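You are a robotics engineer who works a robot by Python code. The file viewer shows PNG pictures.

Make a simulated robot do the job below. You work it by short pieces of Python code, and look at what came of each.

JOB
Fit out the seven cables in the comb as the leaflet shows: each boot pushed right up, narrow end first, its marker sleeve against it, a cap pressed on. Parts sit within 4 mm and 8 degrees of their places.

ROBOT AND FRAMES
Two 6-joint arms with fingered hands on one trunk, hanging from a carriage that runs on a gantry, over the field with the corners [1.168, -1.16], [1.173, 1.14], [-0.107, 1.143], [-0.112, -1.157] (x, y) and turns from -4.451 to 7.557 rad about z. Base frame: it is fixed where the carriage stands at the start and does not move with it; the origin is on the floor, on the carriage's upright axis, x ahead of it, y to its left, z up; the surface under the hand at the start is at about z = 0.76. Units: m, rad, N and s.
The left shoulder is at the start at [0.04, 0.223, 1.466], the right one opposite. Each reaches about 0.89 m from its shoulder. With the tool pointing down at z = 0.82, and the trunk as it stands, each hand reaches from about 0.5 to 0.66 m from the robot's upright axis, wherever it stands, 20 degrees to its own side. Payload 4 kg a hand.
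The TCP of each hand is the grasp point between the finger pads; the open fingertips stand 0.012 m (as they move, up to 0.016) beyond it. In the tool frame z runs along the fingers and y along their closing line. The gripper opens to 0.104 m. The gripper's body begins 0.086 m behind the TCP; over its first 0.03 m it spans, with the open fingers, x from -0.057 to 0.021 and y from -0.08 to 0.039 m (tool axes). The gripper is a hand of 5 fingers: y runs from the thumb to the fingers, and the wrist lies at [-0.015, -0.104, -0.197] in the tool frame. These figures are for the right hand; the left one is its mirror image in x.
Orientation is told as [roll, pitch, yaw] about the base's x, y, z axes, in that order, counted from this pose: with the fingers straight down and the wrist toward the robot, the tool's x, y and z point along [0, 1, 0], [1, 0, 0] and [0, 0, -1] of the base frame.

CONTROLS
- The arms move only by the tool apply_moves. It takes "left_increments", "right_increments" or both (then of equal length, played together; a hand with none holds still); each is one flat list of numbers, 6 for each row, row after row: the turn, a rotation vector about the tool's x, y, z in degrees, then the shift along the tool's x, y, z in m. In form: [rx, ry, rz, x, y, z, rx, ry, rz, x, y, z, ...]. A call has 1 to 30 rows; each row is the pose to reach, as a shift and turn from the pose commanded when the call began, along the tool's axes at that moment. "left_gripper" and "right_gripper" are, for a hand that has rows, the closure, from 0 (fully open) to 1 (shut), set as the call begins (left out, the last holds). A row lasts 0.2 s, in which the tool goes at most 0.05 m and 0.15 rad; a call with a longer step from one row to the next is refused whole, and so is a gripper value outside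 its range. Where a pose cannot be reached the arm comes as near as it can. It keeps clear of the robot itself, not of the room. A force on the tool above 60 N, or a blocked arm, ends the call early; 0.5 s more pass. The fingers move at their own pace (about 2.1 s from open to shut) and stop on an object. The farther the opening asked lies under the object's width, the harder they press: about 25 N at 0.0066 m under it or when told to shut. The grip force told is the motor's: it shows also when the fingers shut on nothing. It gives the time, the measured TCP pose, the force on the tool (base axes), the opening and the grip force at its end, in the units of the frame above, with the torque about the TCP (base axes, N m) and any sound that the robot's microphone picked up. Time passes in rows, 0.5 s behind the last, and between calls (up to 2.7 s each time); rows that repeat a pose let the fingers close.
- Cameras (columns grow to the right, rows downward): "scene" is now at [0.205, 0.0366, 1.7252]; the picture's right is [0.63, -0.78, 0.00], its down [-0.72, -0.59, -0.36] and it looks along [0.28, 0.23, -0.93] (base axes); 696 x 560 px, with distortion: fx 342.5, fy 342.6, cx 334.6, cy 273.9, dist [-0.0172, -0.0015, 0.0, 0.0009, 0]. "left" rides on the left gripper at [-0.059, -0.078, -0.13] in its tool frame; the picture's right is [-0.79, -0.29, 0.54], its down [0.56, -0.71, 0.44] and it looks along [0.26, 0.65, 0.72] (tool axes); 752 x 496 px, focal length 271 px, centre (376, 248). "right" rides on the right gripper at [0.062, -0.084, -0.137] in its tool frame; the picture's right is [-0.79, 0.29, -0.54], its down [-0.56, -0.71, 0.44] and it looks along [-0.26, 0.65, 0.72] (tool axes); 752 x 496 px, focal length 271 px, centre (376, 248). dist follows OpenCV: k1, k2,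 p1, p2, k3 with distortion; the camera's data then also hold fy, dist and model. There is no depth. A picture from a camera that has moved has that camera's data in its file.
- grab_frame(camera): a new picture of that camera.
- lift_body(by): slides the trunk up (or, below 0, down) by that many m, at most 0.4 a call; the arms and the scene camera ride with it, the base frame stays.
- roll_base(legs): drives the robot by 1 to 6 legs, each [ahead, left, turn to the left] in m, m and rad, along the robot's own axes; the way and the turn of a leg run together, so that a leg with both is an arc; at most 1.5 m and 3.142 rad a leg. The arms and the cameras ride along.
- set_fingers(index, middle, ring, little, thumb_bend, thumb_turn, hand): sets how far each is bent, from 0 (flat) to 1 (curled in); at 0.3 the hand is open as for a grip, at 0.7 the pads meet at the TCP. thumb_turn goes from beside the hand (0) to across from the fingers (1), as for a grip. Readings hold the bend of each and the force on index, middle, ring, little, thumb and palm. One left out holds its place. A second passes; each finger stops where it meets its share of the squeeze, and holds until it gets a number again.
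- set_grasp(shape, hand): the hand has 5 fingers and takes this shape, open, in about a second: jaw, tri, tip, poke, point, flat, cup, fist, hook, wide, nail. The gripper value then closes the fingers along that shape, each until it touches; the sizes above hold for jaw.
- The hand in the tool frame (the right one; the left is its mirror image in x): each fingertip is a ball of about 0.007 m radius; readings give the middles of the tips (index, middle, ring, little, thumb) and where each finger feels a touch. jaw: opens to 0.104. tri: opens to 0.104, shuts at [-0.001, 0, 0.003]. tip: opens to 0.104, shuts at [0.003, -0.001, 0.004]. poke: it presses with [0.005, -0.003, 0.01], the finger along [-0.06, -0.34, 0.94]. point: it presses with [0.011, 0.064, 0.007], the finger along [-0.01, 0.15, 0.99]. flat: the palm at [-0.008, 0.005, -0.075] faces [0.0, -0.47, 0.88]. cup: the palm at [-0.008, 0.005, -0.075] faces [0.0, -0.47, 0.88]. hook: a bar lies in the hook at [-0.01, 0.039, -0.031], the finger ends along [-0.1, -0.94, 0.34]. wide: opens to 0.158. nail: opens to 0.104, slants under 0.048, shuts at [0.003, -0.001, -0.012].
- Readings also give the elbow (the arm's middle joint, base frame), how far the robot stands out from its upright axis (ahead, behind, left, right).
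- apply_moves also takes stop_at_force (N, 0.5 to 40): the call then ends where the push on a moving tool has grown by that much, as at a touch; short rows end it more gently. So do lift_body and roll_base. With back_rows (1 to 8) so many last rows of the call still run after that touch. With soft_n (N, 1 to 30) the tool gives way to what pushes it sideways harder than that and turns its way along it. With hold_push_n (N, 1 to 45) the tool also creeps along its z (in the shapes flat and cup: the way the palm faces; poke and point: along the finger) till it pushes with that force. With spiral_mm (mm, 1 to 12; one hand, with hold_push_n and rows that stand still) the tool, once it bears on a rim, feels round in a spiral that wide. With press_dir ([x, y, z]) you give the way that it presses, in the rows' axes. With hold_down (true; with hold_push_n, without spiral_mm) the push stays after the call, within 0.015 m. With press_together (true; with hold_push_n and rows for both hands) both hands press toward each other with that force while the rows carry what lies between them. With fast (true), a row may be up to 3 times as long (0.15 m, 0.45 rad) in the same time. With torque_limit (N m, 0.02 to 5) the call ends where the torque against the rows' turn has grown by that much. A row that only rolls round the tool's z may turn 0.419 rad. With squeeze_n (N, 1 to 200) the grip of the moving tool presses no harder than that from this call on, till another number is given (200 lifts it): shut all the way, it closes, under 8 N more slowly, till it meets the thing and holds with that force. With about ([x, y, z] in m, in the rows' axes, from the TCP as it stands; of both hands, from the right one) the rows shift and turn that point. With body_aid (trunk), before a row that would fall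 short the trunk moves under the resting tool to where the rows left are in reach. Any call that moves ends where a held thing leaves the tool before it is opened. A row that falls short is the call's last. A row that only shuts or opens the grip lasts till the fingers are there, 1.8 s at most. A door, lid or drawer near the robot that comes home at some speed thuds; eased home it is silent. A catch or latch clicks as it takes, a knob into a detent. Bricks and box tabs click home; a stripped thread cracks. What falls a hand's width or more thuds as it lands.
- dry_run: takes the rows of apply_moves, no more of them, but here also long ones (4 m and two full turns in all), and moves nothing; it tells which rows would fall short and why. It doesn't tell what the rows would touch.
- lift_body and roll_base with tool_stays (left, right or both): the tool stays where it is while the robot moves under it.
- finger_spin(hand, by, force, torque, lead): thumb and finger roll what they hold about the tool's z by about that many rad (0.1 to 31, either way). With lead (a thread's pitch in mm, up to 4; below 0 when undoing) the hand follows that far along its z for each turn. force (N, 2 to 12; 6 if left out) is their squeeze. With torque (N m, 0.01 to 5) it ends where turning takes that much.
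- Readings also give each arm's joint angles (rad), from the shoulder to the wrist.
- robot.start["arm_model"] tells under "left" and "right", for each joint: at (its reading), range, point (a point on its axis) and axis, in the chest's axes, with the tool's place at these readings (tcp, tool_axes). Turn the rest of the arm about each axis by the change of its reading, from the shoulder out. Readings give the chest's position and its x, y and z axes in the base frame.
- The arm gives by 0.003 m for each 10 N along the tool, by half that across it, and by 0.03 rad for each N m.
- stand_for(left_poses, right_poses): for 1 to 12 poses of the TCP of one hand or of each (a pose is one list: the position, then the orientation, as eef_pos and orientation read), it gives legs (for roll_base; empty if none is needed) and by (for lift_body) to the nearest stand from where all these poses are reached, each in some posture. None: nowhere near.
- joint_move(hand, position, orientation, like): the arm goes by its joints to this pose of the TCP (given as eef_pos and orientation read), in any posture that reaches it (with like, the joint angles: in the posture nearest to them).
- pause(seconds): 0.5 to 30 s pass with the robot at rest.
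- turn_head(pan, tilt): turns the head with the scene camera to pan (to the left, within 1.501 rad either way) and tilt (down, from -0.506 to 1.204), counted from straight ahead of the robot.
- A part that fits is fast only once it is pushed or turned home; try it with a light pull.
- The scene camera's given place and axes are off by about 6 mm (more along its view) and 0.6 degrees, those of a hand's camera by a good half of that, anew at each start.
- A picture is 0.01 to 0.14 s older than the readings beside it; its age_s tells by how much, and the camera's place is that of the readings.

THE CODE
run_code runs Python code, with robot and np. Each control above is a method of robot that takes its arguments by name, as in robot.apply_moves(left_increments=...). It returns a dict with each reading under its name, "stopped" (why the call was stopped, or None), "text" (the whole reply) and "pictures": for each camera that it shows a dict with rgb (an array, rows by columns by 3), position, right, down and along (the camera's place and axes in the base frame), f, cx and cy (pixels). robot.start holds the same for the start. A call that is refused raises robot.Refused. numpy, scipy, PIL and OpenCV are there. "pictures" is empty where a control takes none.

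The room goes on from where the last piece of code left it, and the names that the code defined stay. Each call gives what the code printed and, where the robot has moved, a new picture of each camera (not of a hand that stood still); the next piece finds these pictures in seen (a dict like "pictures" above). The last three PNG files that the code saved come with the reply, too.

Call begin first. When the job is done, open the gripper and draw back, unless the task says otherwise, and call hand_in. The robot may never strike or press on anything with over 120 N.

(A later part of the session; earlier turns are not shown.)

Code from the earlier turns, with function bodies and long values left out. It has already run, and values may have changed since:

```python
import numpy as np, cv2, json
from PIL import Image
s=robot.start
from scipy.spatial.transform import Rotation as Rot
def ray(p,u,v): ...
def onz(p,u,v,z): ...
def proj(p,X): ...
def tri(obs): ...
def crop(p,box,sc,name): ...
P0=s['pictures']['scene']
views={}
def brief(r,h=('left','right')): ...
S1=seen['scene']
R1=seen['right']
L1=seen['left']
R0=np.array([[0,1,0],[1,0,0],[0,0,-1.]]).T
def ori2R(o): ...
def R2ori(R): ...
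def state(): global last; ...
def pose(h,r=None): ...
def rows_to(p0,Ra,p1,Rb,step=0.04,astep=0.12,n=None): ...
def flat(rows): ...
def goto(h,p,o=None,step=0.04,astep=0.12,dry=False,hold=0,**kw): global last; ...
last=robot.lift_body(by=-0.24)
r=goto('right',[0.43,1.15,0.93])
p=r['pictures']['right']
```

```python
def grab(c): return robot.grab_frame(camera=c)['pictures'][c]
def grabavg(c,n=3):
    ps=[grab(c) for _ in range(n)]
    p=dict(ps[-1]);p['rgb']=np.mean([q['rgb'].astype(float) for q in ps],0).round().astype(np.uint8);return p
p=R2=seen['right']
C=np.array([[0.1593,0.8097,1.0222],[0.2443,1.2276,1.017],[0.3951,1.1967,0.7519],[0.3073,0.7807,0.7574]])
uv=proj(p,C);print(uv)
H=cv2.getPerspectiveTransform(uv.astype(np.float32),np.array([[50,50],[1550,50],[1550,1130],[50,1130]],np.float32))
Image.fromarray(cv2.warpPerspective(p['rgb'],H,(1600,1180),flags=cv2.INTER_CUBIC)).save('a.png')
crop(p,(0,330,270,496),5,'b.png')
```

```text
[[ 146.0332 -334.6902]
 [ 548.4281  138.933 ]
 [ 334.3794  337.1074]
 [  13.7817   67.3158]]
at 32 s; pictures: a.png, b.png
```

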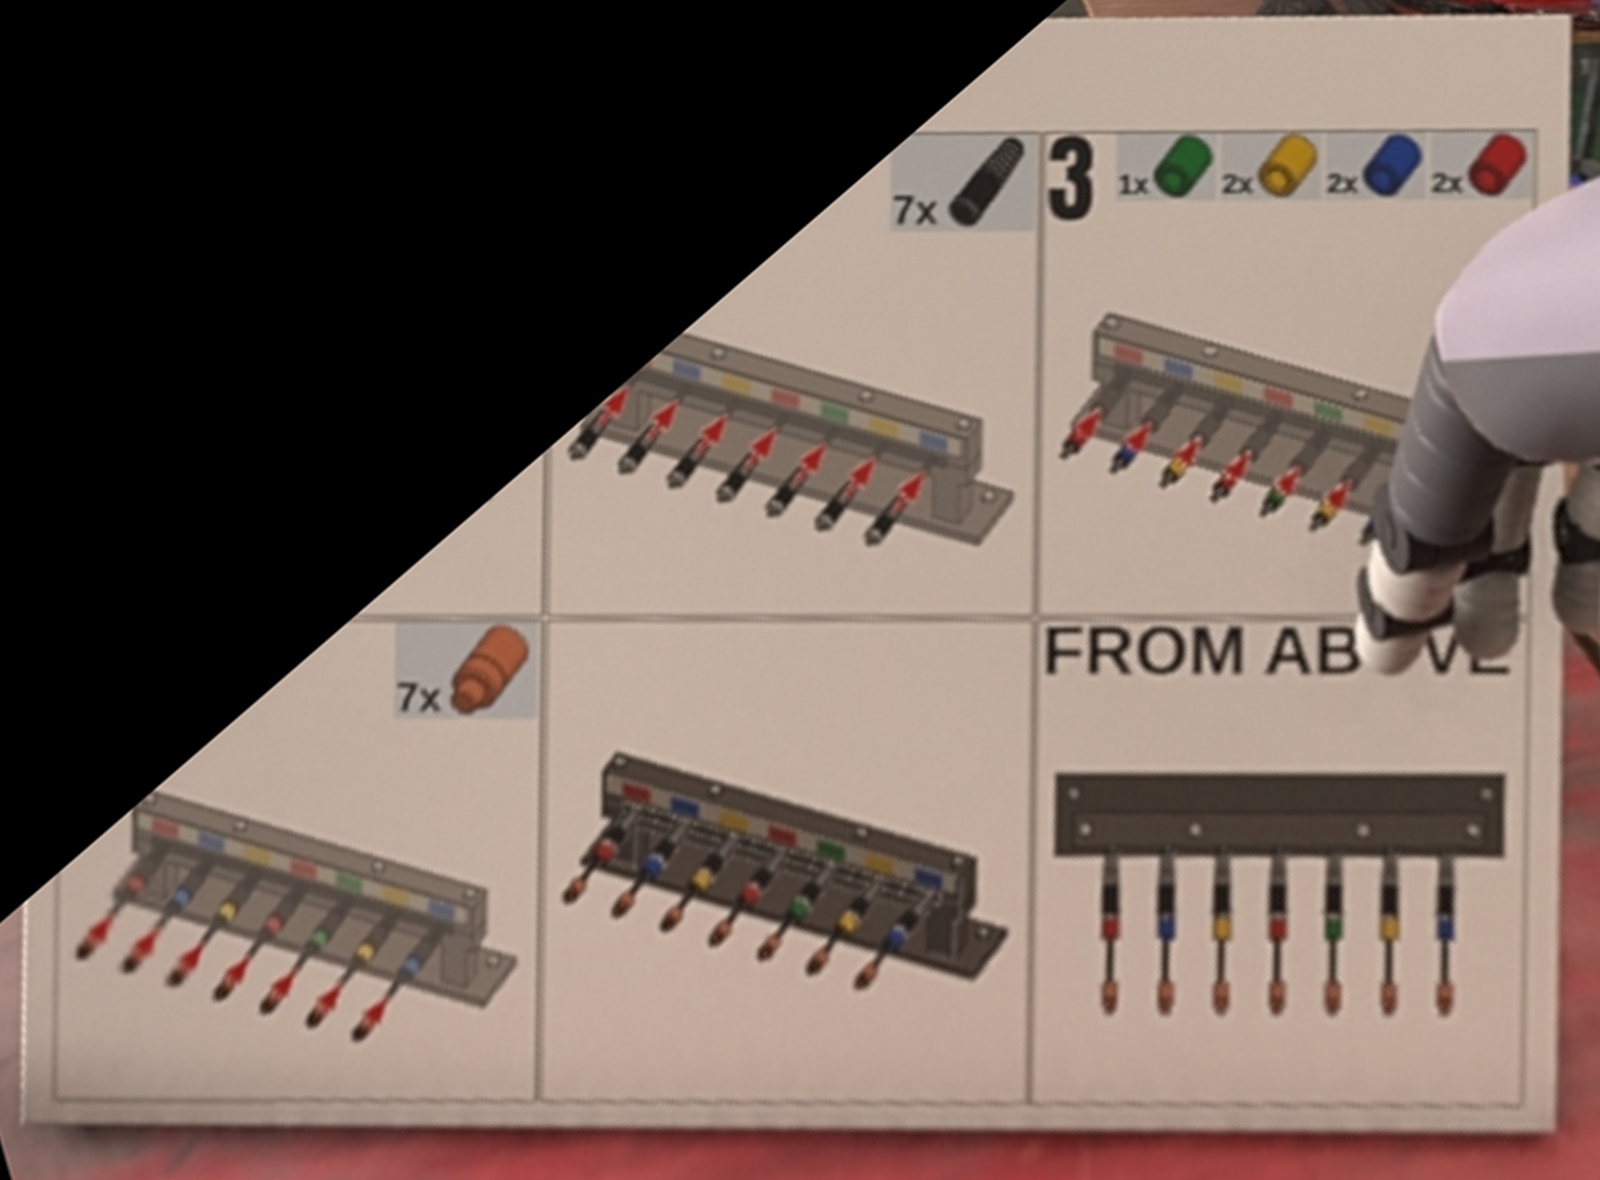

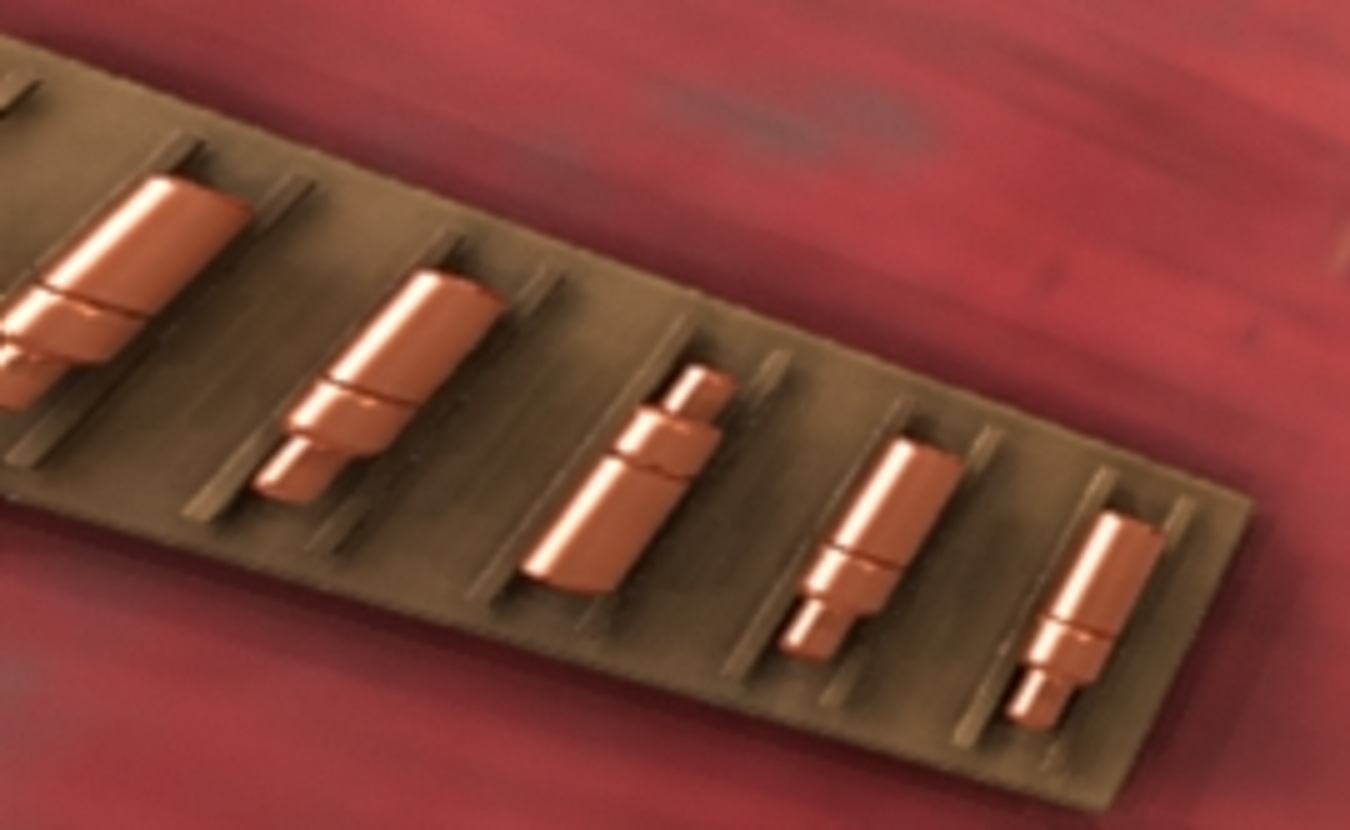

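```python
import time
from scipy.optimize import least_squares
AM=s['arm_model']
def fk(h,q,pts=False):
    m=AM[h];T=np.eye(4);P=[]
    for i in range(7):
        a=np.array(m['axis'][i],float);p=np.array(m['point'][i])
        P.append(T[:3,:3]@p+T[:3,3])
        if np.linalg.norm(a)<.5: continue
        a/=np.linalg.norm(a);d=q[i]-m['at'][i]
        K=np.array([[0,-a[2],a[1]],[a[2],0,-a[0]],[-a[1],a[0],0]])
        R=np.eye(3)+np.sin(d)*K+(1-np.cos(d))*K@K
        Ti=np.eye(4);Ti[:3,:3]=R;Ti[:3,3]=p-R@p;T=T@Ti
    pos=T[:3,:3]@np.array(m['tcp'])+T[:3,3];R=T[:3,:3]@np.array(m['tool_axes']).T
    return (pos,R,np.array(P)) if pts else (pos,R)
IDX=[0,1,3,4,5,6]
def ik(h,p,R,stand,q0):
    x,y,th,z=stand;Rc=Rot.from_euler('z',th).as_matrix()
    pc=Rc.T@(np.array(p)-[x,y,z]);Rr=Rc.T@R
    rg=np.array(AM[h]['range'])[IDX]
    def f(v):
        q=np.zeros(7);q[IDX]=v;a,b=fk(h,q)
        E=b@Rr.T
        return np.r_[a-pc,0.15*(b-Rr).ravel()]
    v0=np.clip(np.array(q0)[IDX],rg[:,0]+1e-3,rg[:,1]-1e-3)
    so=least_squares(f,v0,bounds=(rg[:,0],rg[:,1]),max_nfev=40)
    q=np.zeros(7);q[IDX]=so.x
    return q,np.linalg.norm(so.fun),np.min(np.minimum(so.x-rg[:,0],rg[:,1]-so.x))
print(fk('right',last['right_joint angles']),last['right_eef_pos'])
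t=time.time()
q0=[0.386,0.398,0,1.494,0.407,-1.241,-0.031]
for th in [90,120,150,180]:
  for z in [1.37,1.25]:
    print('heading',th,'z',z)
    for dx in [-0.2,-0.1,0,0.1,0.2,0.3,0.4,0.5]:
        line=''
        for dy in np.arange(-0.8,0.31,0.1):
            q,e,mg=ik('right',[0,0,0.82],ori2R([0,0,np.pi/2]),[dx,dy,np.radians(th),z],q0)
            line+=' %4.1f'%mg if e<2e-3 else '    .'
        print('%5.1f'%dx,line)
print(time.time()-t)
```

```text
(array([ 0.6399, -0.3619, -0.4456]), array([[ 0.0001,  1.    , -0.0014],
       [ 1.    , -0.0001,  0.0002],
       [ 0.0002, -0.0014, -1.    ]])) [0.4305, 1.1502, 0.9298]
heading 90 z 1.37
 -0.2     .  0.1  0.3  0.2  0.2  0.1  0.0  0.0    .    .    .    .
 -0.1     .    .  0.1    .    .    .    .    .    .    .    .    .
  0.0     .    .    .    .    .    .    .    .    .    .    .    .
  0.1     .    .    .    .    .    .    .    .    .    .    .    .
  0.2     .    .    .    .    .    .    .    .    .    .    .    .
  0.3     .    .    .    .    .    .    .    .    .    .    .    .
  0.4     .    .    .    .    .    .    .    .    .    .    .    .
  0.5     .    .    .    .    .    .    .    .    .    .    .    .
heading 90 z 1.25
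 -0.2     .  0.3  0.2  0.1  0.0    .    .    .    .    .    .    .
 -0.1     .  0.1    .    .    .    .    .    .    .    .    .    .
  0.0     .    .    .    .    .    .    .    .    .    .    .    .
  0.1     .    .    .    .    .    .    .    .    .    .    .    .
  0.2     .    .    .    .    .    .    .    .    .    .    .    .
  0.3     .    .    .    .    .    .    .    .    .    .    .    .
  0.4     .    .    .    .    .    .    .    .    .    .    .    .
  0.5     .    .    .    .    .    .    .    .    .    .    .    .
heading 120 z 1.37
 -0.2   0.5  0.8  0.8  0.6  0.4  0.2    .    .    .    .    .    .
 -0.1   0.3  0.6  0.6  0.5  0.3  0.0    .    .    .    .    .    .
  0.0     .  0.5  0.4  0.2    .    .    .    .    .    .    .    .
  0.1     .  0.3  0.2  0.0    .    .    .    .    .    .    .    .
  0.2     .    .  0.1    .    .    .    .    .    .    .    .    .
  0.3     .    .    .    .    .    .    .    .    .    .    .    .
  0.4     .    .    .    .    .    .    .    .    .    .    .    .
  0.5     .    .    .    .    .    .    .    .    .    .    .    .
heading 120 z 1.25
 -0.2   0.9  0.8  0.5  0.3  0.1    .    .    .    .    .    .    .
 -0.1   0.7  0.7  0.6  0.3  0.1    .    .    .    .    .    .    .
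  0.0   0.5  0.5  0.3  0.1    .    .    .    .    .    .    .    .
  0.1   0.4  0.3  0.1    .    .    .    .    .    .    .    .    .
  0.2     .  0.2    .    .    .    .    .    .    .    .    .    .
  0.3     .    .    .    .    .    .    .    .    .    .    .    .
  0.4     .    .    .    .    .    .    .    .    .    .    .    .
  0.5     .    .    .    .    .    .    .    .    .    .    .    .
heading 150 z 1.37
 -0.2   0.7  0.2    .    .    .    .    .    .    .    .    .    .
 -0.1   0.9  0.5  0.3  0.2  0.1  0.0    .    .    .    .    .    .
  0.0   1.0  0.9  0.7  0.5  0.4    .    .    .    .    .    .    .
  0.1   0.8  0.9  0.7  0.5  0.2    .    .    .    .    .    .    .
  0.2   0.3  0.7  0.5  0.3  0.1    .    .    .    .    .    .    .
  0.3     .  0.6  0.4  0.2  0.0    .    .    .    .    .    .    .
  0.4     .    .  0.4  0.2  0.0    .    .    .    .    .    .    .
  0.5     .    .    .    .    .    .    .    .    .    .    .    .
heading 150 z 1.25
 -0.2     .    .    .    .    .    .    .    .    .    .    .    .
 -0.1     .    .    .    .    .    .    .    .    .    .    .    .
  0.0   1.0  0.4    .  0.2  0.1    .    .    .    .    .    .    .
  0.1   0.8  0.6  0.5  0.3  0.0    .    .    .    .    .    .    .
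  0.2   0.8  0.6  0.5  0.3    .    .    .    .    .    .    .    .
  0.3   0.4  0.6  0.4  0.2    .    .    .    .    .    .    .    .
  0.4     .  0.4  0.3  0.1    .    .    .    .    .    .    .    .
  0.5     .    .    .  0.1    .    .    .    .    .    .    .    .
heading 180 z 1.37
 -0.2   0.0    .    .    .    .    .    .    .    .    .    .    .
 -0.1     .    .    .    .    .    .    .    .    .    .    .    .
  0.0   0.0    .    .    .    .  0.0    .    .    .    .    .    .
  0.1   0.3  0.0  0.0  0.2  0.3  0.1    .    .    .    .    .    .
  0.2   0.7  0.5  0.4  0.5  0.5  0.1    .    .    .    .    .    .
  0.3   0.7  0.9  0.7  0.5  0.5  0.2    .    .    .    .    .    .
  0.4     .  0.8  0.7  0.5  0.5  0.2    .    .    .    .    .    .
  0.5     .    .  0.7  0.6  0.4  0.3  0.1    .    .    .    .    .
heading 180 z 1.25
 -0.2     .    .    .    .    .    .    .    .    .    .    .    .
 -0.1     .    .    .    .    .    .    .    .    .    .    .    .
  0.0     .    .    .    .    .    .    .    .    .    .    .    .
  0.1     .    .    .    .  0.0    .    .    .    .    .    .    .
  0.2     .    .    .    .  0.2    .    .    .    .    .    .    .
  0.3   0.8    .  0.5  0.2  0.1  0.1    .    .    .    .    .    .
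  0.4   0.8  0.6  0.4  0.2  0.2  0.1    .    .    .    .    .    .
  0.5     .  0.7  0.5  0.3  0.3  0.2    .    .    .    .    .    .
84.7971863746643
at 32 s; pictures: none, as the robot has not moved
```

```python
state()
r=goto('right',[0.56,1.2,1.05]);brief(r,'right')
d=goto('left',[0.72,0.36,1.02],[0,-0.7,np.radians(110)],dry=True);print(d['text'])
d=goto('right',[0.56,1.25,1.05],[0,0,np.radians(115)],dry=True);print(d['text'])
```

```text
t=33.9 stopped=None base=[1.0548, 0.7649, 3.102] chestz=1.3742
 right: pos=[0.5617, 1.2022, 1.0476] ori=[-0.001, -0.003, 3.105] F=[-0.4, -0.9, 0.2] M=[0.03, -0.01, 0.01] w=0.1038 g=0.1 ff=[0.0, 0.1, 0.1, 0.0, 0.0, 0.0]
left hand would fall short: row 1, 2, 3, 4, 5, 6, 7, 8, 9, 10, 11, 12 (row 1: joint 1 at its end (1 is at the shoulder); short by 0.01 m and 0.087 rad; another posture of the arm reaches the last pose; with body_aid the robot looks for a place from which the rows are in reach)
left fingertips at the last pose, as now bent (base frame): [[0.715, 0.407, 1.056], [0.695, 0.401, 1.056], [0.676, 0.392, 1.059], [0.659, 0.37, 1.07], [0.736, 0.319, 0.981]]
every row is in reach
right fingertips at the last pose, as now bent (base frame): [[0.525, 1.297, 1.048], [0.544, 1.306, 1.047], [0.563, 1.315, 1.051], [0.586, 1.322, 1.069], [0.585, 1.195, 1.049]]
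at 34 s; pictures: scene, right
```

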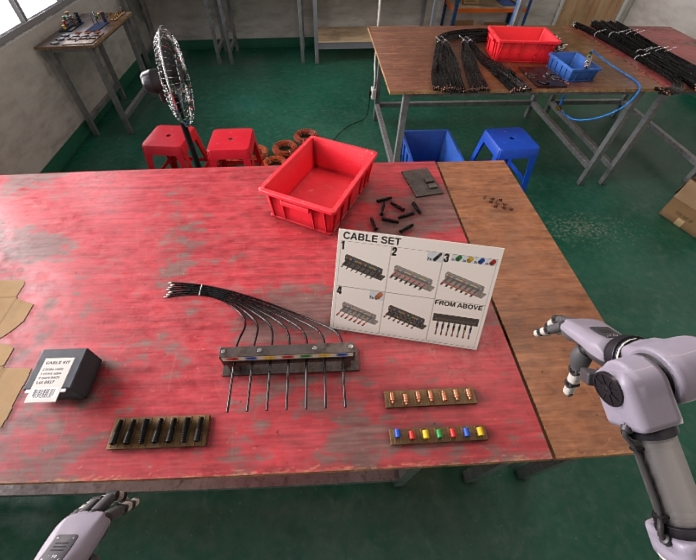

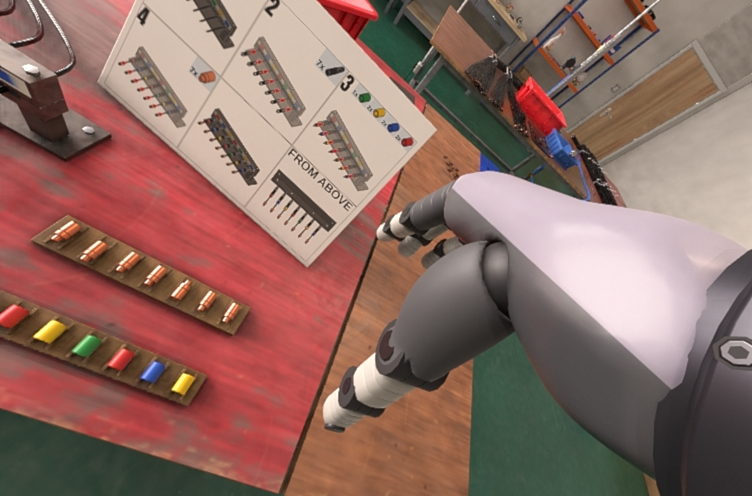

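```python
r=goto('right',[0.58,1.27,1.03],[0,0,np.radians(115)]);brief(r,'right')
last=robot.set_grasp(shape='tip',hand='right');print(last['right_fingertips'],last['right_bend'],last['right_joint angles'],last['right_elbow'])
d=goto('left',[0.62,0.45,1.0],[0,0,3.105],dry=True);print(d['text'])
r=goto('left',[0.62,0.45,1.0],[0,0,3.105]);brief(r,'left')
d=goto('left',[0.66,0.55,1.05],[0,-0.5,np.radians(80)],dry=True);print(d['text'])
```

```text
t=36.4 stopped=None base=[1.0548, 0.7649, 3.102] chestz=1.3742
 right: pos=[0.5792, 1.2693, 1.0319] ori=[0.002, 0.003, 2.007] F=[-1.0, -0.6, 0.4] M=[-0.02, 0.01, 0.01] w=0.1038 g=0.0 ff=[0.0, 0.1, 0.1, 0.0, 0.1, 0.0]
[[0.0112, 0.0568, 0.0036], [-0.0104, -0.0043, -0.0459], [-0.0266, -0.0078, -0.0508], [-0.0424, -0.0099, -0.0571], [-0.0001, -0.0588, 0.0028]] [0.32, 0.92, 0.93, 0.93, 0.3, 0.98] [0.291, 0.41, 0.0, 1.77, -0.155, -1.735, 0.991] [0.908, 1.1344, 1.081]
every row is in reach
left fingertips at the last pose, as now bent (base frame): [[0.563, 0.463, 0.998], [0.562, 0.442, 0.997], [0.561, 0.421, 1.0], [0.564, 0.397, 1.018], [0.68, 0.448, 0.999]]
t=39.0 stopped=None base=[1.0547, 0.7649, 3.102] chestz=1.3743
 left: pos=[0.6176, 0.4518, 1.0007] ori=[-0.001, 0.001, 3.103] F=[0.5, -0.8, 0.7] M=[0.0, 0.03, -0.02] w=0.1039 g=0.1 ff=[0.0, 0.1, 0.0, 0.1, 0.0, 0.1]
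every row is in reach
left fingertips at the last pose, as now bent (base frame): [[0.683, 0.598, 1.075], [0.663, 0.603, 1.075], [0.642, 0.604, 1.078], [0.616, 0.597, 1.092], [0.654, 0.498, 1.02]]
at 39 s; pictures: scene, right, left
```

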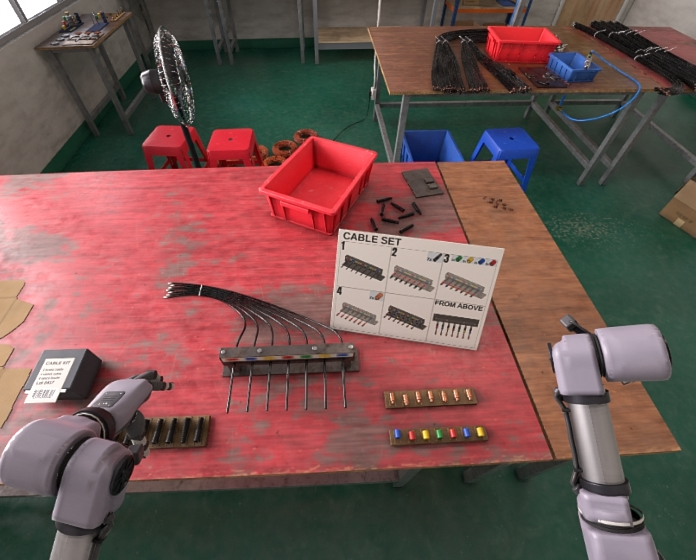

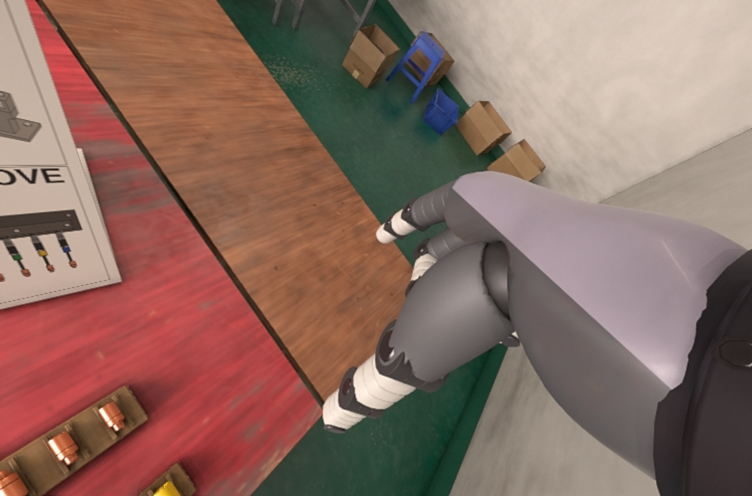

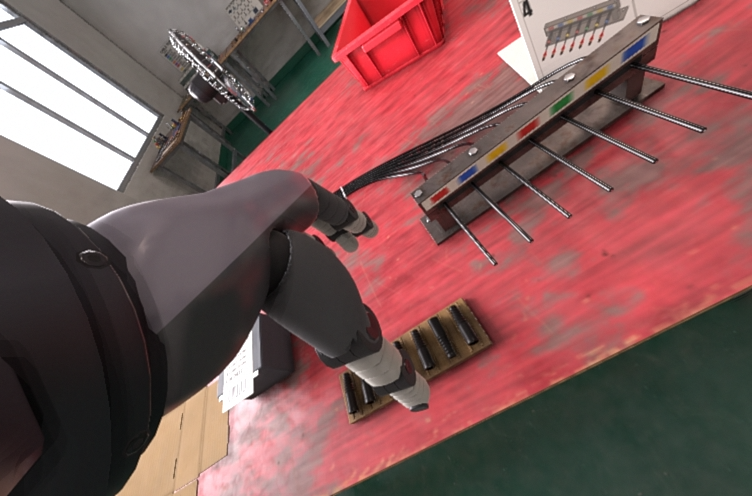

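```python
L2=seen['left']
r=goto('left',[0.66,0.55,1.05],[0,-0.5,np.radians(80)]);brief(r,'left')
```

```text
t=42.5 stopped=None base=[1.0547, 0.7649, 3.102] chestz=1.3743
 left: pos=[0.6625, 0.5487, 1.0509] ori=[0.004, -0.5, 1.392] F=[-0.2, 0.5, 0.2] M=[-0.04, 0.02, 0.01] w=0.1039 g=0.1 ff=[0.0, 0.0, 0.0, 0.1, 0.0, 0.0]
at 43 s; pictures: scene, left
```

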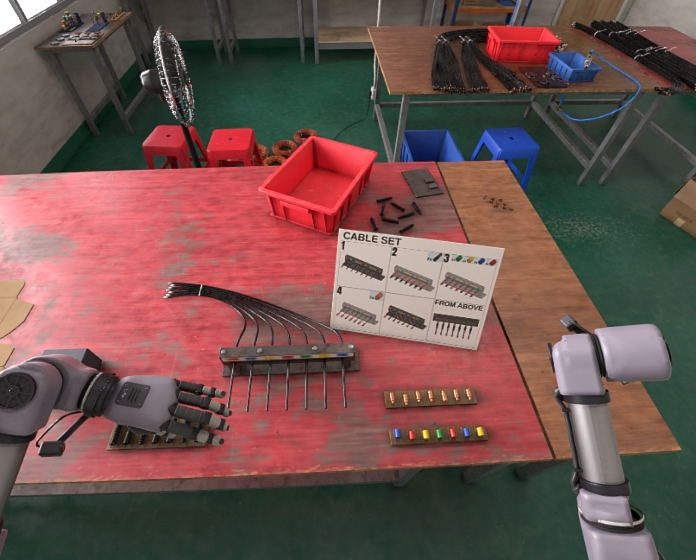

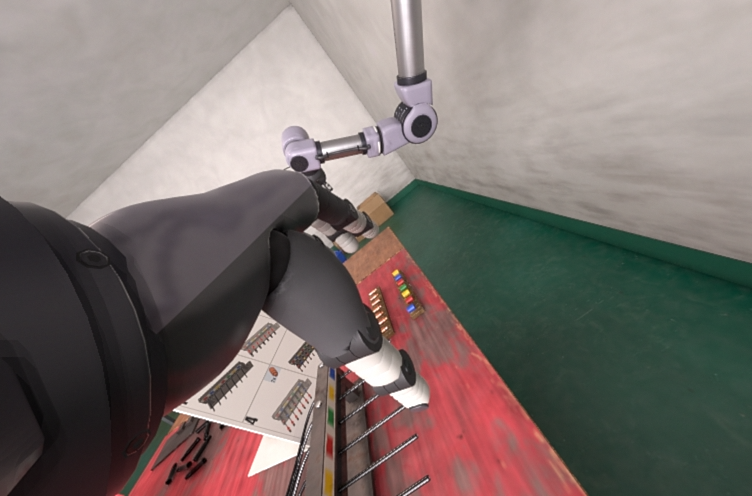

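```python
p=seen['left']
for z in [0.8,0.9,1.0,1.1,1.2,1.3]: print(z,proj(p,[1.055,0.765,z]))
print(p['position'],last['left_elbow'],last['left_joint angles'])
```

```text
0.8 [[666.0062 182.5148]]
0.9 [[646.1865 124.6139]]
1.0 [[622.6229  55.7753]]
1.1 [[594.1436 -27.4237]]
1.2 [[ 559.0314 -129.9998]]
1.3 [[ 514.6638 -259.6147]]
[0.6971 0.4102 1.1269] [0.9315, 0.3273, 1.1195] [0.159, 0.696, 0.0, 1.923, 1.906, -1.651, -1.147]
at 43 s; pictures: none, as the robot has not moved
```

```python
def wrap(a): return (a+np.pi)%(2*np.pi)-np.pi
def drive(x,y,th=None,turn_first=False):
    global last
    bx,by,bt=last['robot x, y, heading']
    if th is None: th=bt
    d=np.array([x-bx,y-by]);legs=[]
    t=th if turn_first else bt
    c,s_=np.cos(t),np.sin(t)
    tr=[float(c*d[0]+s_*d[1]),float(-s_*d[0]+c*d[1]),0]
    dth=float(wrap(th-bt))
    tu=[[0,0,dth]] if abs(dth)>0.02 else []
    trl=[tr] if np.linalg.norm(d)>0.005 else []
    legs=tu+trl if turn_first else trl+tu
    if legs: last=robot.roll_base(legs=legs)
    return last
r=goto('left',[0.63,0.42,1.16],[0,0,3.1]);brief(r,'left');print(last['left_elbow'])
last=robot.set_grasp(shape='fist',hand='left')
r=drive(1.05,0.0);brief(r)
r=drive(0.75,0.0,np.radians(150),turn_first=True);brief(r)
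last=robot.turn_head(pan=-0.75,tilt=0.95);brief(last)
```

```text
t=45.4 stopped=None base=[1.0548, 0.7649, 3.102] chestz=1.3742
 left: pos=[0.6451, 0.4857, 1.1032] ori=[-0.114, -0.247, 2.273] F=[0.5, -0.5, 0.1] M=[0.02, 0.0, 0.01] w=0.1039 g=0.0 ff=[0.0, 0.1, 0.0, 0.1, 0.0, 0.1]
[0.9062, 0.2342, 1.4922]
t=51.5 stopped=None base=[1.056, -0.0011, 3.112] chestz=1.3747
 left: pos=[0.6507, -0.2926, 1.1037] ori=[-0.114, -0.248, 2.283] F=[0.3, 0.2, -0.3] M=[0.01, -0.01, 0.0] w=0.0 g=0.1 ff=[0.1, 0.0, 0.0, 0.0, 0.0, 0.0]
 right: pos=[0.5747, 0.4911, 1.0321] ori=[0.003, 0.002, 2.019] F=[1.2, 0.2, -0.5] M=[-0.01, 0.01, -0.02] w=0.0989 g=0.0 ff=[0.0, 0.0, 0.1, 0.0, 0.0, 0.0]
t=55.3 stopped=None base=[0.7543, 0.0015, 2.614] chestz=1.3736
 left: pos=[0.2566, -0.0547, 1.1031] ori=[-0.116, -0.245, 1.784] F=[-0.1, 0.5, 0.4] M=[0.01, -0.02, 0.02] w=0.0 g=0.1 ff=[0.1, 0.0, 0.1, 0.0, 0.0, 0.1]
 right: pos=[0.5659, 0.668, 1.0307] ori=[0.003, 0.0, 1.521] F=[1.0, 1.1, -0.2] M=[0.01, -0.02, 0.01] w=0.0989 g=0.1 ff=[0.0, 0.1, 0.1, 0.0, 0.1, 0.0]
t=56.8 stopped=None base=[0.7539, 0.0015, 2.614] chestz=1.3736
 left: pos=[0.2563, -0.0548, 1.103] ori=[-0.116, -0.245, 1.784] F=[0.2, 0.6, 0.4] M=[-0.03, 0.02, 0.03] w=0.0 g=0.0 ff=[0.0, 0.0, 0.0, 0.1, 0.0, 0.0]
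 right: pos=[0.5656, 0.6679, 1.0306] ori=[0.003, 0.001, 1.521] F=[0.2, 0.5, 0.4] M=[-0.02, 0.0, 0.03] w=0.0989 g=0.0 ff=[0.0, 0.0, 0.0, 0.0, 0.0, 0.0]
at 57 s; pictures: scene, right, left
```

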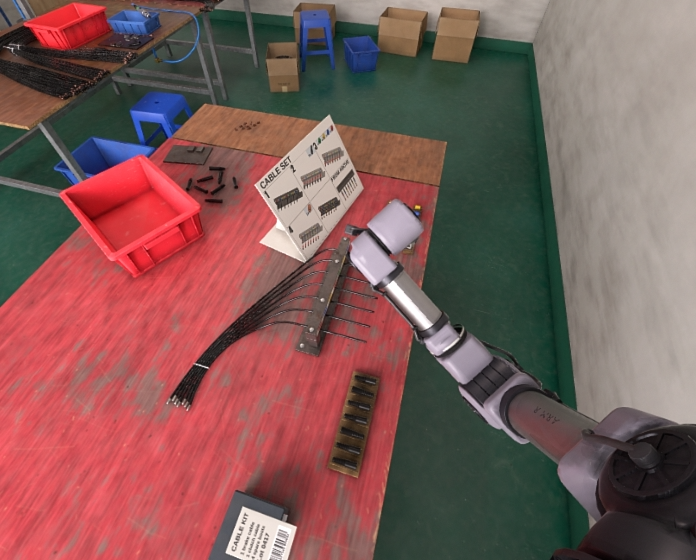

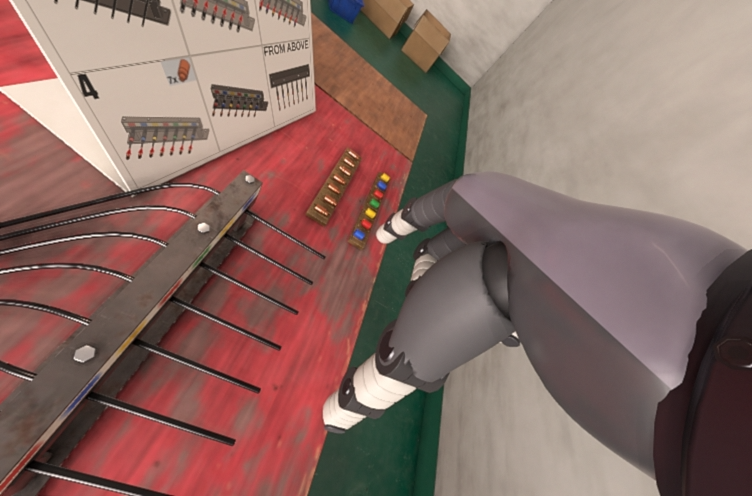

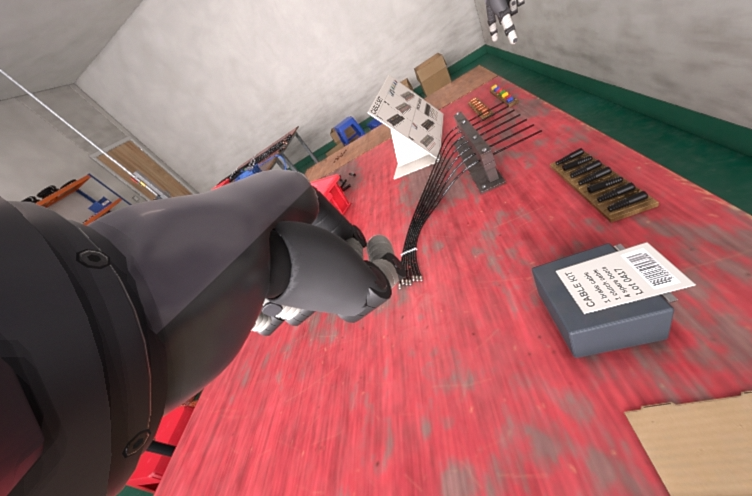

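```python
R3=seen['right']
for a,b in zip([(532,241),(571,217),(612,190),(658,161),(706,130)],[(234,442),(259,390),(279,347),(297,312),(312,282)]):
    pass
print(tri([(L2,706,130),(R3,312,282),(P0,908/4,60+417/4)]))
print(tri([(L2,571,217),(R3,259,390),(P0,1033/4,60+507/4)]))
print(tri([(L2,532,241),(R3,234,442),(P0,1076/4,60+537/4)]))
print(tri([(L2,570,76),(R3,203,228),(P0,785/4,60+518/4)]))
_goto=goto
def goto(h,p,o=None,**kw):
    r=_goto(h,p,o,**kw)
    if kw.get('dry'): return r
    e=np.linalg.norm(np.array(r[h+'_eef_pos'])-p)
    if r['stopped']: print('STOPPED:',r['stopped'])
    elif e>0.006 and not any(k in kw for k in('hold_push_n','soft_n')): print('SHORT by',e,r['text'][:300])
    return r
def shot(h='right',n=1):
    g=robot.grab_frame(camera=h);p=g['pictures'][h]
    if n>1:
        ims=[p['rgb'].astype(np.float32)]+[grab(h)['rgb'].astype(np.float32) for _ in range(n-1)]
        p=dict(p);p['rgb']=np.mean(ims,0).round().astype(np.uint8)
    return p
g=robot.grab_frame(camera='right');print(g.keys())
p=g['pictures']['right'];pp,RR=pose('right')
print(RR.T@(p['position']-pp),RR.T@p['right'],RR.T@p['down'],RR.T@p['along'],p['age_s'])
```

```text
(array([0.5557, 0.7632, 0.8284]), [array([11.3, -5.4]), array([-6.9,  0.2]), array([ 1.5, -0.7])])
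(array([0.5565, 0.6244, 0.83  ]), [array([ 5.2, -1.4]), array([-7.9,  0.3]), array([ 1.4, -1. ])])
(array([0.5567, 0.5787, 0.8322]), [array([ 4. , -0.4]), array([-8.8,  0.6]), array([ 1.2, -1.2])])
(array([0.4175, 0.7422, 0.8587]), [array([ 6.1, -3.4]), array([-7. , -1.1]), array([1.3, 0. ])])
dict_keys(['stopped', 'text', 'taken', 'pictures'])
[ 0.0602 -0.0832 -0.1376] [-0.7872  0.2896 -0.5445] [-0.5594 -0.7071  0.4326] [-0.2596  0.6452  0.7185] 0.035
at 57 s; pictures: none, as the robot has not moved
```

```python
CAL=[]
D=np.radians
plan=[([0.57,0.66,0.97],[0,0,90]),([0.56,0.60,0.93],[0,0,90]),([0.52,0.58,0.93],[0,0,70]),([0.50,0.66,0.95],[0,10,70]),([0.52,0.70,0.92],[-10,0,90]),
([0.58,0.70,0.90],[0,0,110]),([0.60,0.62,0.92],[0,12,115]),([0.62,0.56,0.95],[10,0,120]),([0.56,0.54,0.90],[0,-10,100]),([0.57,0.58,0.88],[0,0,90]),([0.57,0.63,0.88],[0,0,90]),([0.57,0.68,0.88],[0,0,90]),([0.60,0.66,0.88],[0,0,90])]
for p_,o_ in plan:
    d=goto('right',p_,D(o_),dry=True)
    if 'every row' not in d['text']: print('skip',p_,o_,d['text'][:200]);continue
    r=goto('right',p_,D(o_),hold=1)
    r2=state()
    p=shot()
    pp,RR=pose('right')
    CAL.append((p,pp,RR,r2['right_joint angles']))
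    print(np.array(r['right_eef_pos'])-p_,pp-p_,np.degrees(r2['right_orientation'])-o_,RR.T@(p['position']-pp),r2['right_elbow'][2])
ims=[c[0]['rgb'] for c in CAL[:12]]
while len(ims)<12: ims.append(ims[0]*0)
Image.fromarray(np.vstack([np.hstack(ims[i:i+3]) for i in range(0,12,3)])).resize((1692,1488)).save('a.png')
```

```text
[0.001  0.0008 0.0015] [0.0011 0.0006 0.0018] [ 0.      0.2865 -0.3321] [ 0.0618 -0.0846 -0.1348] 1.0657
[ 0.0004 -0.0002 -0.0014] [ 0.0003 -0.0003 -0.0013] [-0.0573  0.0573  0.1836] [ 0.0616 -0.0847 -0.1353] 1.0412
[-0.0001  0.      0.0008] [-0.0005  0.      0.0008] [ 0.     -0.5157  0.0154] [ 0.0606 -0.085  -0.1348] 1.0535
[-0.0002  0.0011 -0.0016] [-0.0002  0.0007 -0.0018] [0.0573 0.1986 0.0154] [ 0.062  -0.0853 -0.1377] 1.0917
[-0.0003 -0.0014  0.0008] [-0.0003 -0.0017  0.0007] [ 0.0305  0.0573 -0.2175] [ 0.061  -0.0845 -0.1355] 1.0918
[0.0014 0.0024 0.001 ] [0.0011 0.0025 0.0011] [0.0573 0.0573 0.3517] [ 0.0624 -0.085  -0.1362] 1.0772
[-0.0018 -0.0023  0.0014] [-0.0017 -0.0025  0.0012] [-0.1146  0.1467 -0.2938] [ 0.0599 -0.0809 -0.1343] 1.0779
[ 0.0004  0.0038 -0.0024] [ 0.0002  0.0039 -0.0025] [-0.0305 -0.1719  0.3211] [ 0.0603 -0.085  -0.1377] 1.1269
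[ 0.0019 -0.0016  0.0016] [ 0.0015 -0.0018  0.0016] [0.1146 0.0878 0.0384] [ 0.0615 -0.0848 -0.1351] 1.03
[ 0.0014 -0.0007 -0.0008] [ 0.0013 -0.0009 -0.0007] [-0.1719  0.0573 -0.3894] [ 0.0615 -0.0858 -0.1341] 1.0331
[-0.0003 -0.0001  0.0005] [-0.0003 -0.0003  0.0004] [-0.1146 -0.3438  0.2981] [ 0.0633 -0.0822 -0.1344] 1.0461
[-0.0011  0.0015 -0.0029] [-0.0013  0.0014 -0.0029] [0.2865 0.     0.0117] [ 0.0621 -0.0842 -0.1367] 1.0617
[-0.0019 -0.0017 -0.0009] [-0.002  -0.0014 -0.0008] [-0.1719  0.4584  0.069 ] [ 0.0613 -0.0832 -0.1365] 1.0572
at 78 s; pictures: scene, right, a.png
```

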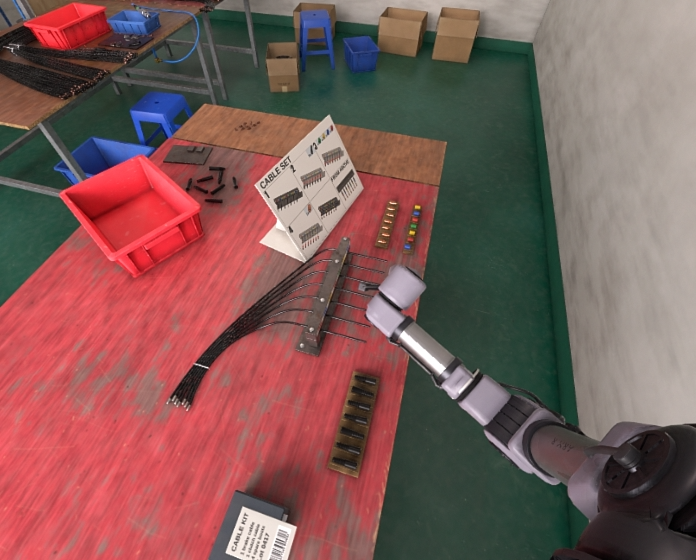

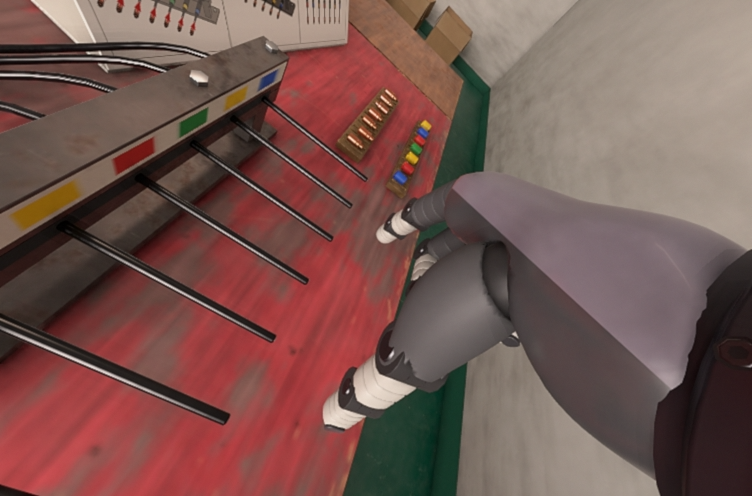

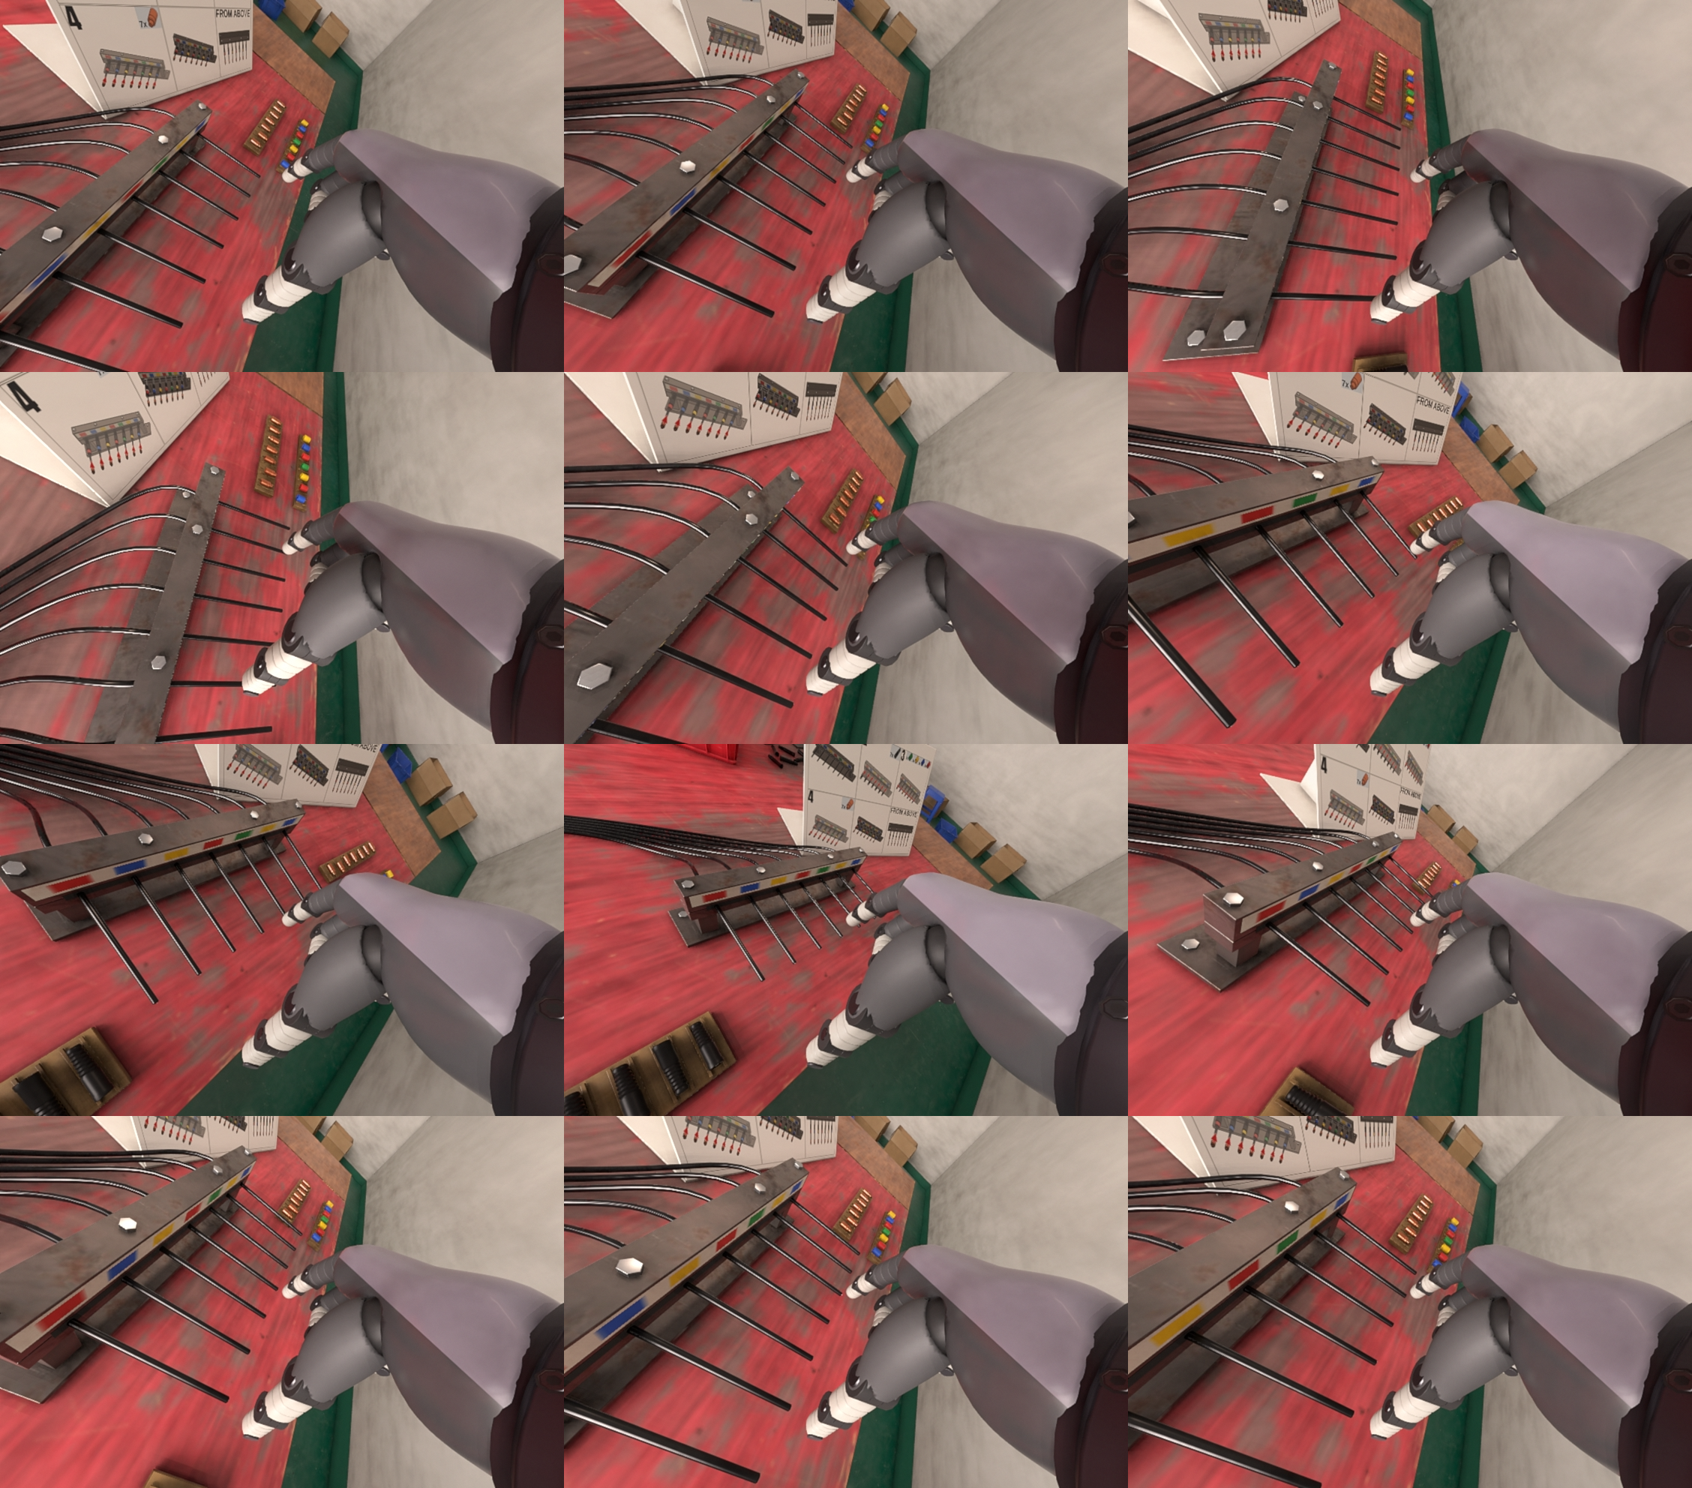

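```python
import os,pickle,scipy.sparse as sp
print(os.cpu_count(),cv2.__version__)
F=270.7;CX=376.;CY=248.
HM=np.full((496,752),255,np.uint8)
cv2.fillPoly(HM,[np.array([[365,240],[380,205],[450,162],[520,160],[752,225],[752,496],[640,496],[520,390],[500,355],[440,400],[340,445],[312,430],[330,380],[380,315],[400,280]])],0)
def camR(p): 
    R=np.stack([p['right'],p['down'],p['along']],1);U,_,Vt=np.linalg.svd(R);return U@Vt
sift=cv2.SIFT_create(nfeatures=3000,contrastThreshold=0.008,edgeThreshold=8,enable_precise_upscale=True)
def feats(im,mask=HM):
    g=cv2.cvtColor(im,cv2.COLOR_RGB2GRAY)
    k,d=sift.detectAndCompute(g,mask)
    d=np.sqrt(d/(d.sum(1,keepdims=True)+1e-9))
    return np.array([q.pt for q in k]),d.astype(np.float32)
FE=[feats(c[0]['rgb']) for c in CAL];print([len(f[0]) for f in FE])
def rays(Rc,uv):
    d=np.c_[(uv[:,0]-CX)/F,(uv[:,1]-CY)/F,np.ones(len(uv))]@Rc.T;return d/np.linalg.norm(d,axis=1,keepdims=True)
def pj(Rc,c,X):
    Y=(np.atleast_2d(X)-c)@Rc;return np.c_[F*Y[:,0]/Y[:,2]+CX,F*Y[:,1]/Y[:,2]+CY]
def build_tracks(FE,cams,tol=0.02):
    par={}
    def find(a):
        while par.setdefault(a,a)!=a: par[a]=par[par[a]];a=par[a]
        return a
    n=len(FE)
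    for i in range(n):
        for j in range(i+1,n):
            (ka,da),(kb,db)=FE[i],FE[j]
            b=cams[j][1]-cams[i][1]
            if np.linalg.norm(b)>0.2: continue
            S=da@db.T
            ra=rays(cams[i][0],ka);rb=rays(cams[j][0],kb)
            o=np.argsort(-S,1)[:,:2];s1=S[np.arange(len(ka)),o[:,0]];s2=S[np.arange(len(ka)),o[:,1]]
            d1=np.sqrt(np.maximum(2-2*s1,0));d2=np.sqrt(np.maximum(2-2*s2,0))
            ok=(d1<0.75*d2)&(S.argmax(0)[o[:,0]]==np.arange(len(ka)))
            ia=np.where(ok)[0];ib=o[ia,0]
            if len(ia)<15: continue
            K=np.array([[F,0,CX],[0,F,CY],[0,0,1]])
            E,m=cv2.findEssentialMat(ka[ia],kb[ib],K,cv2.RANSAC,0.999,0.7)
            if m is None: continue
            nn=np.cross(b,ra[ia]);nn/=np.linalg.norm(nn,axis=1,keepdims=True)
            g=(m[:,0]>0)&(abs((nn*rb[ib]).sum(1))<tol*2)
            for a_,b_ in zip(ia[g],ib[g]): par[find((i,a_))]=find((j,b_))
    T={}
    for k in list(par): T.setdefault(find(k),[]).append(k)
    return [[(i,FE[i][0][a]) for i,a in t] for t in T.values() if len(t)>=3 and len(set(i for i,a in t))==len(t)]
cams=[(camR(c[0]),np.array(c[0]['position'])) for c in CAL]
t=time.time();TR=build_tracks(FE,cams);print(len(TR),time.time()-t,np.bincount([i for t_ in TR for i,_ in t_]))
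```

```text
2 4.12.0
[1507, 1260, 1523, 1549, 1410, 1396, 1750, 1813, 1273, 1296, 1410, 1432, 1349]
1034 9.888020038604736 [534 513 316 241 432 393 479 231 263 395 493 488 449]
at 78 s; pictures: none, as the robot has not moved
```

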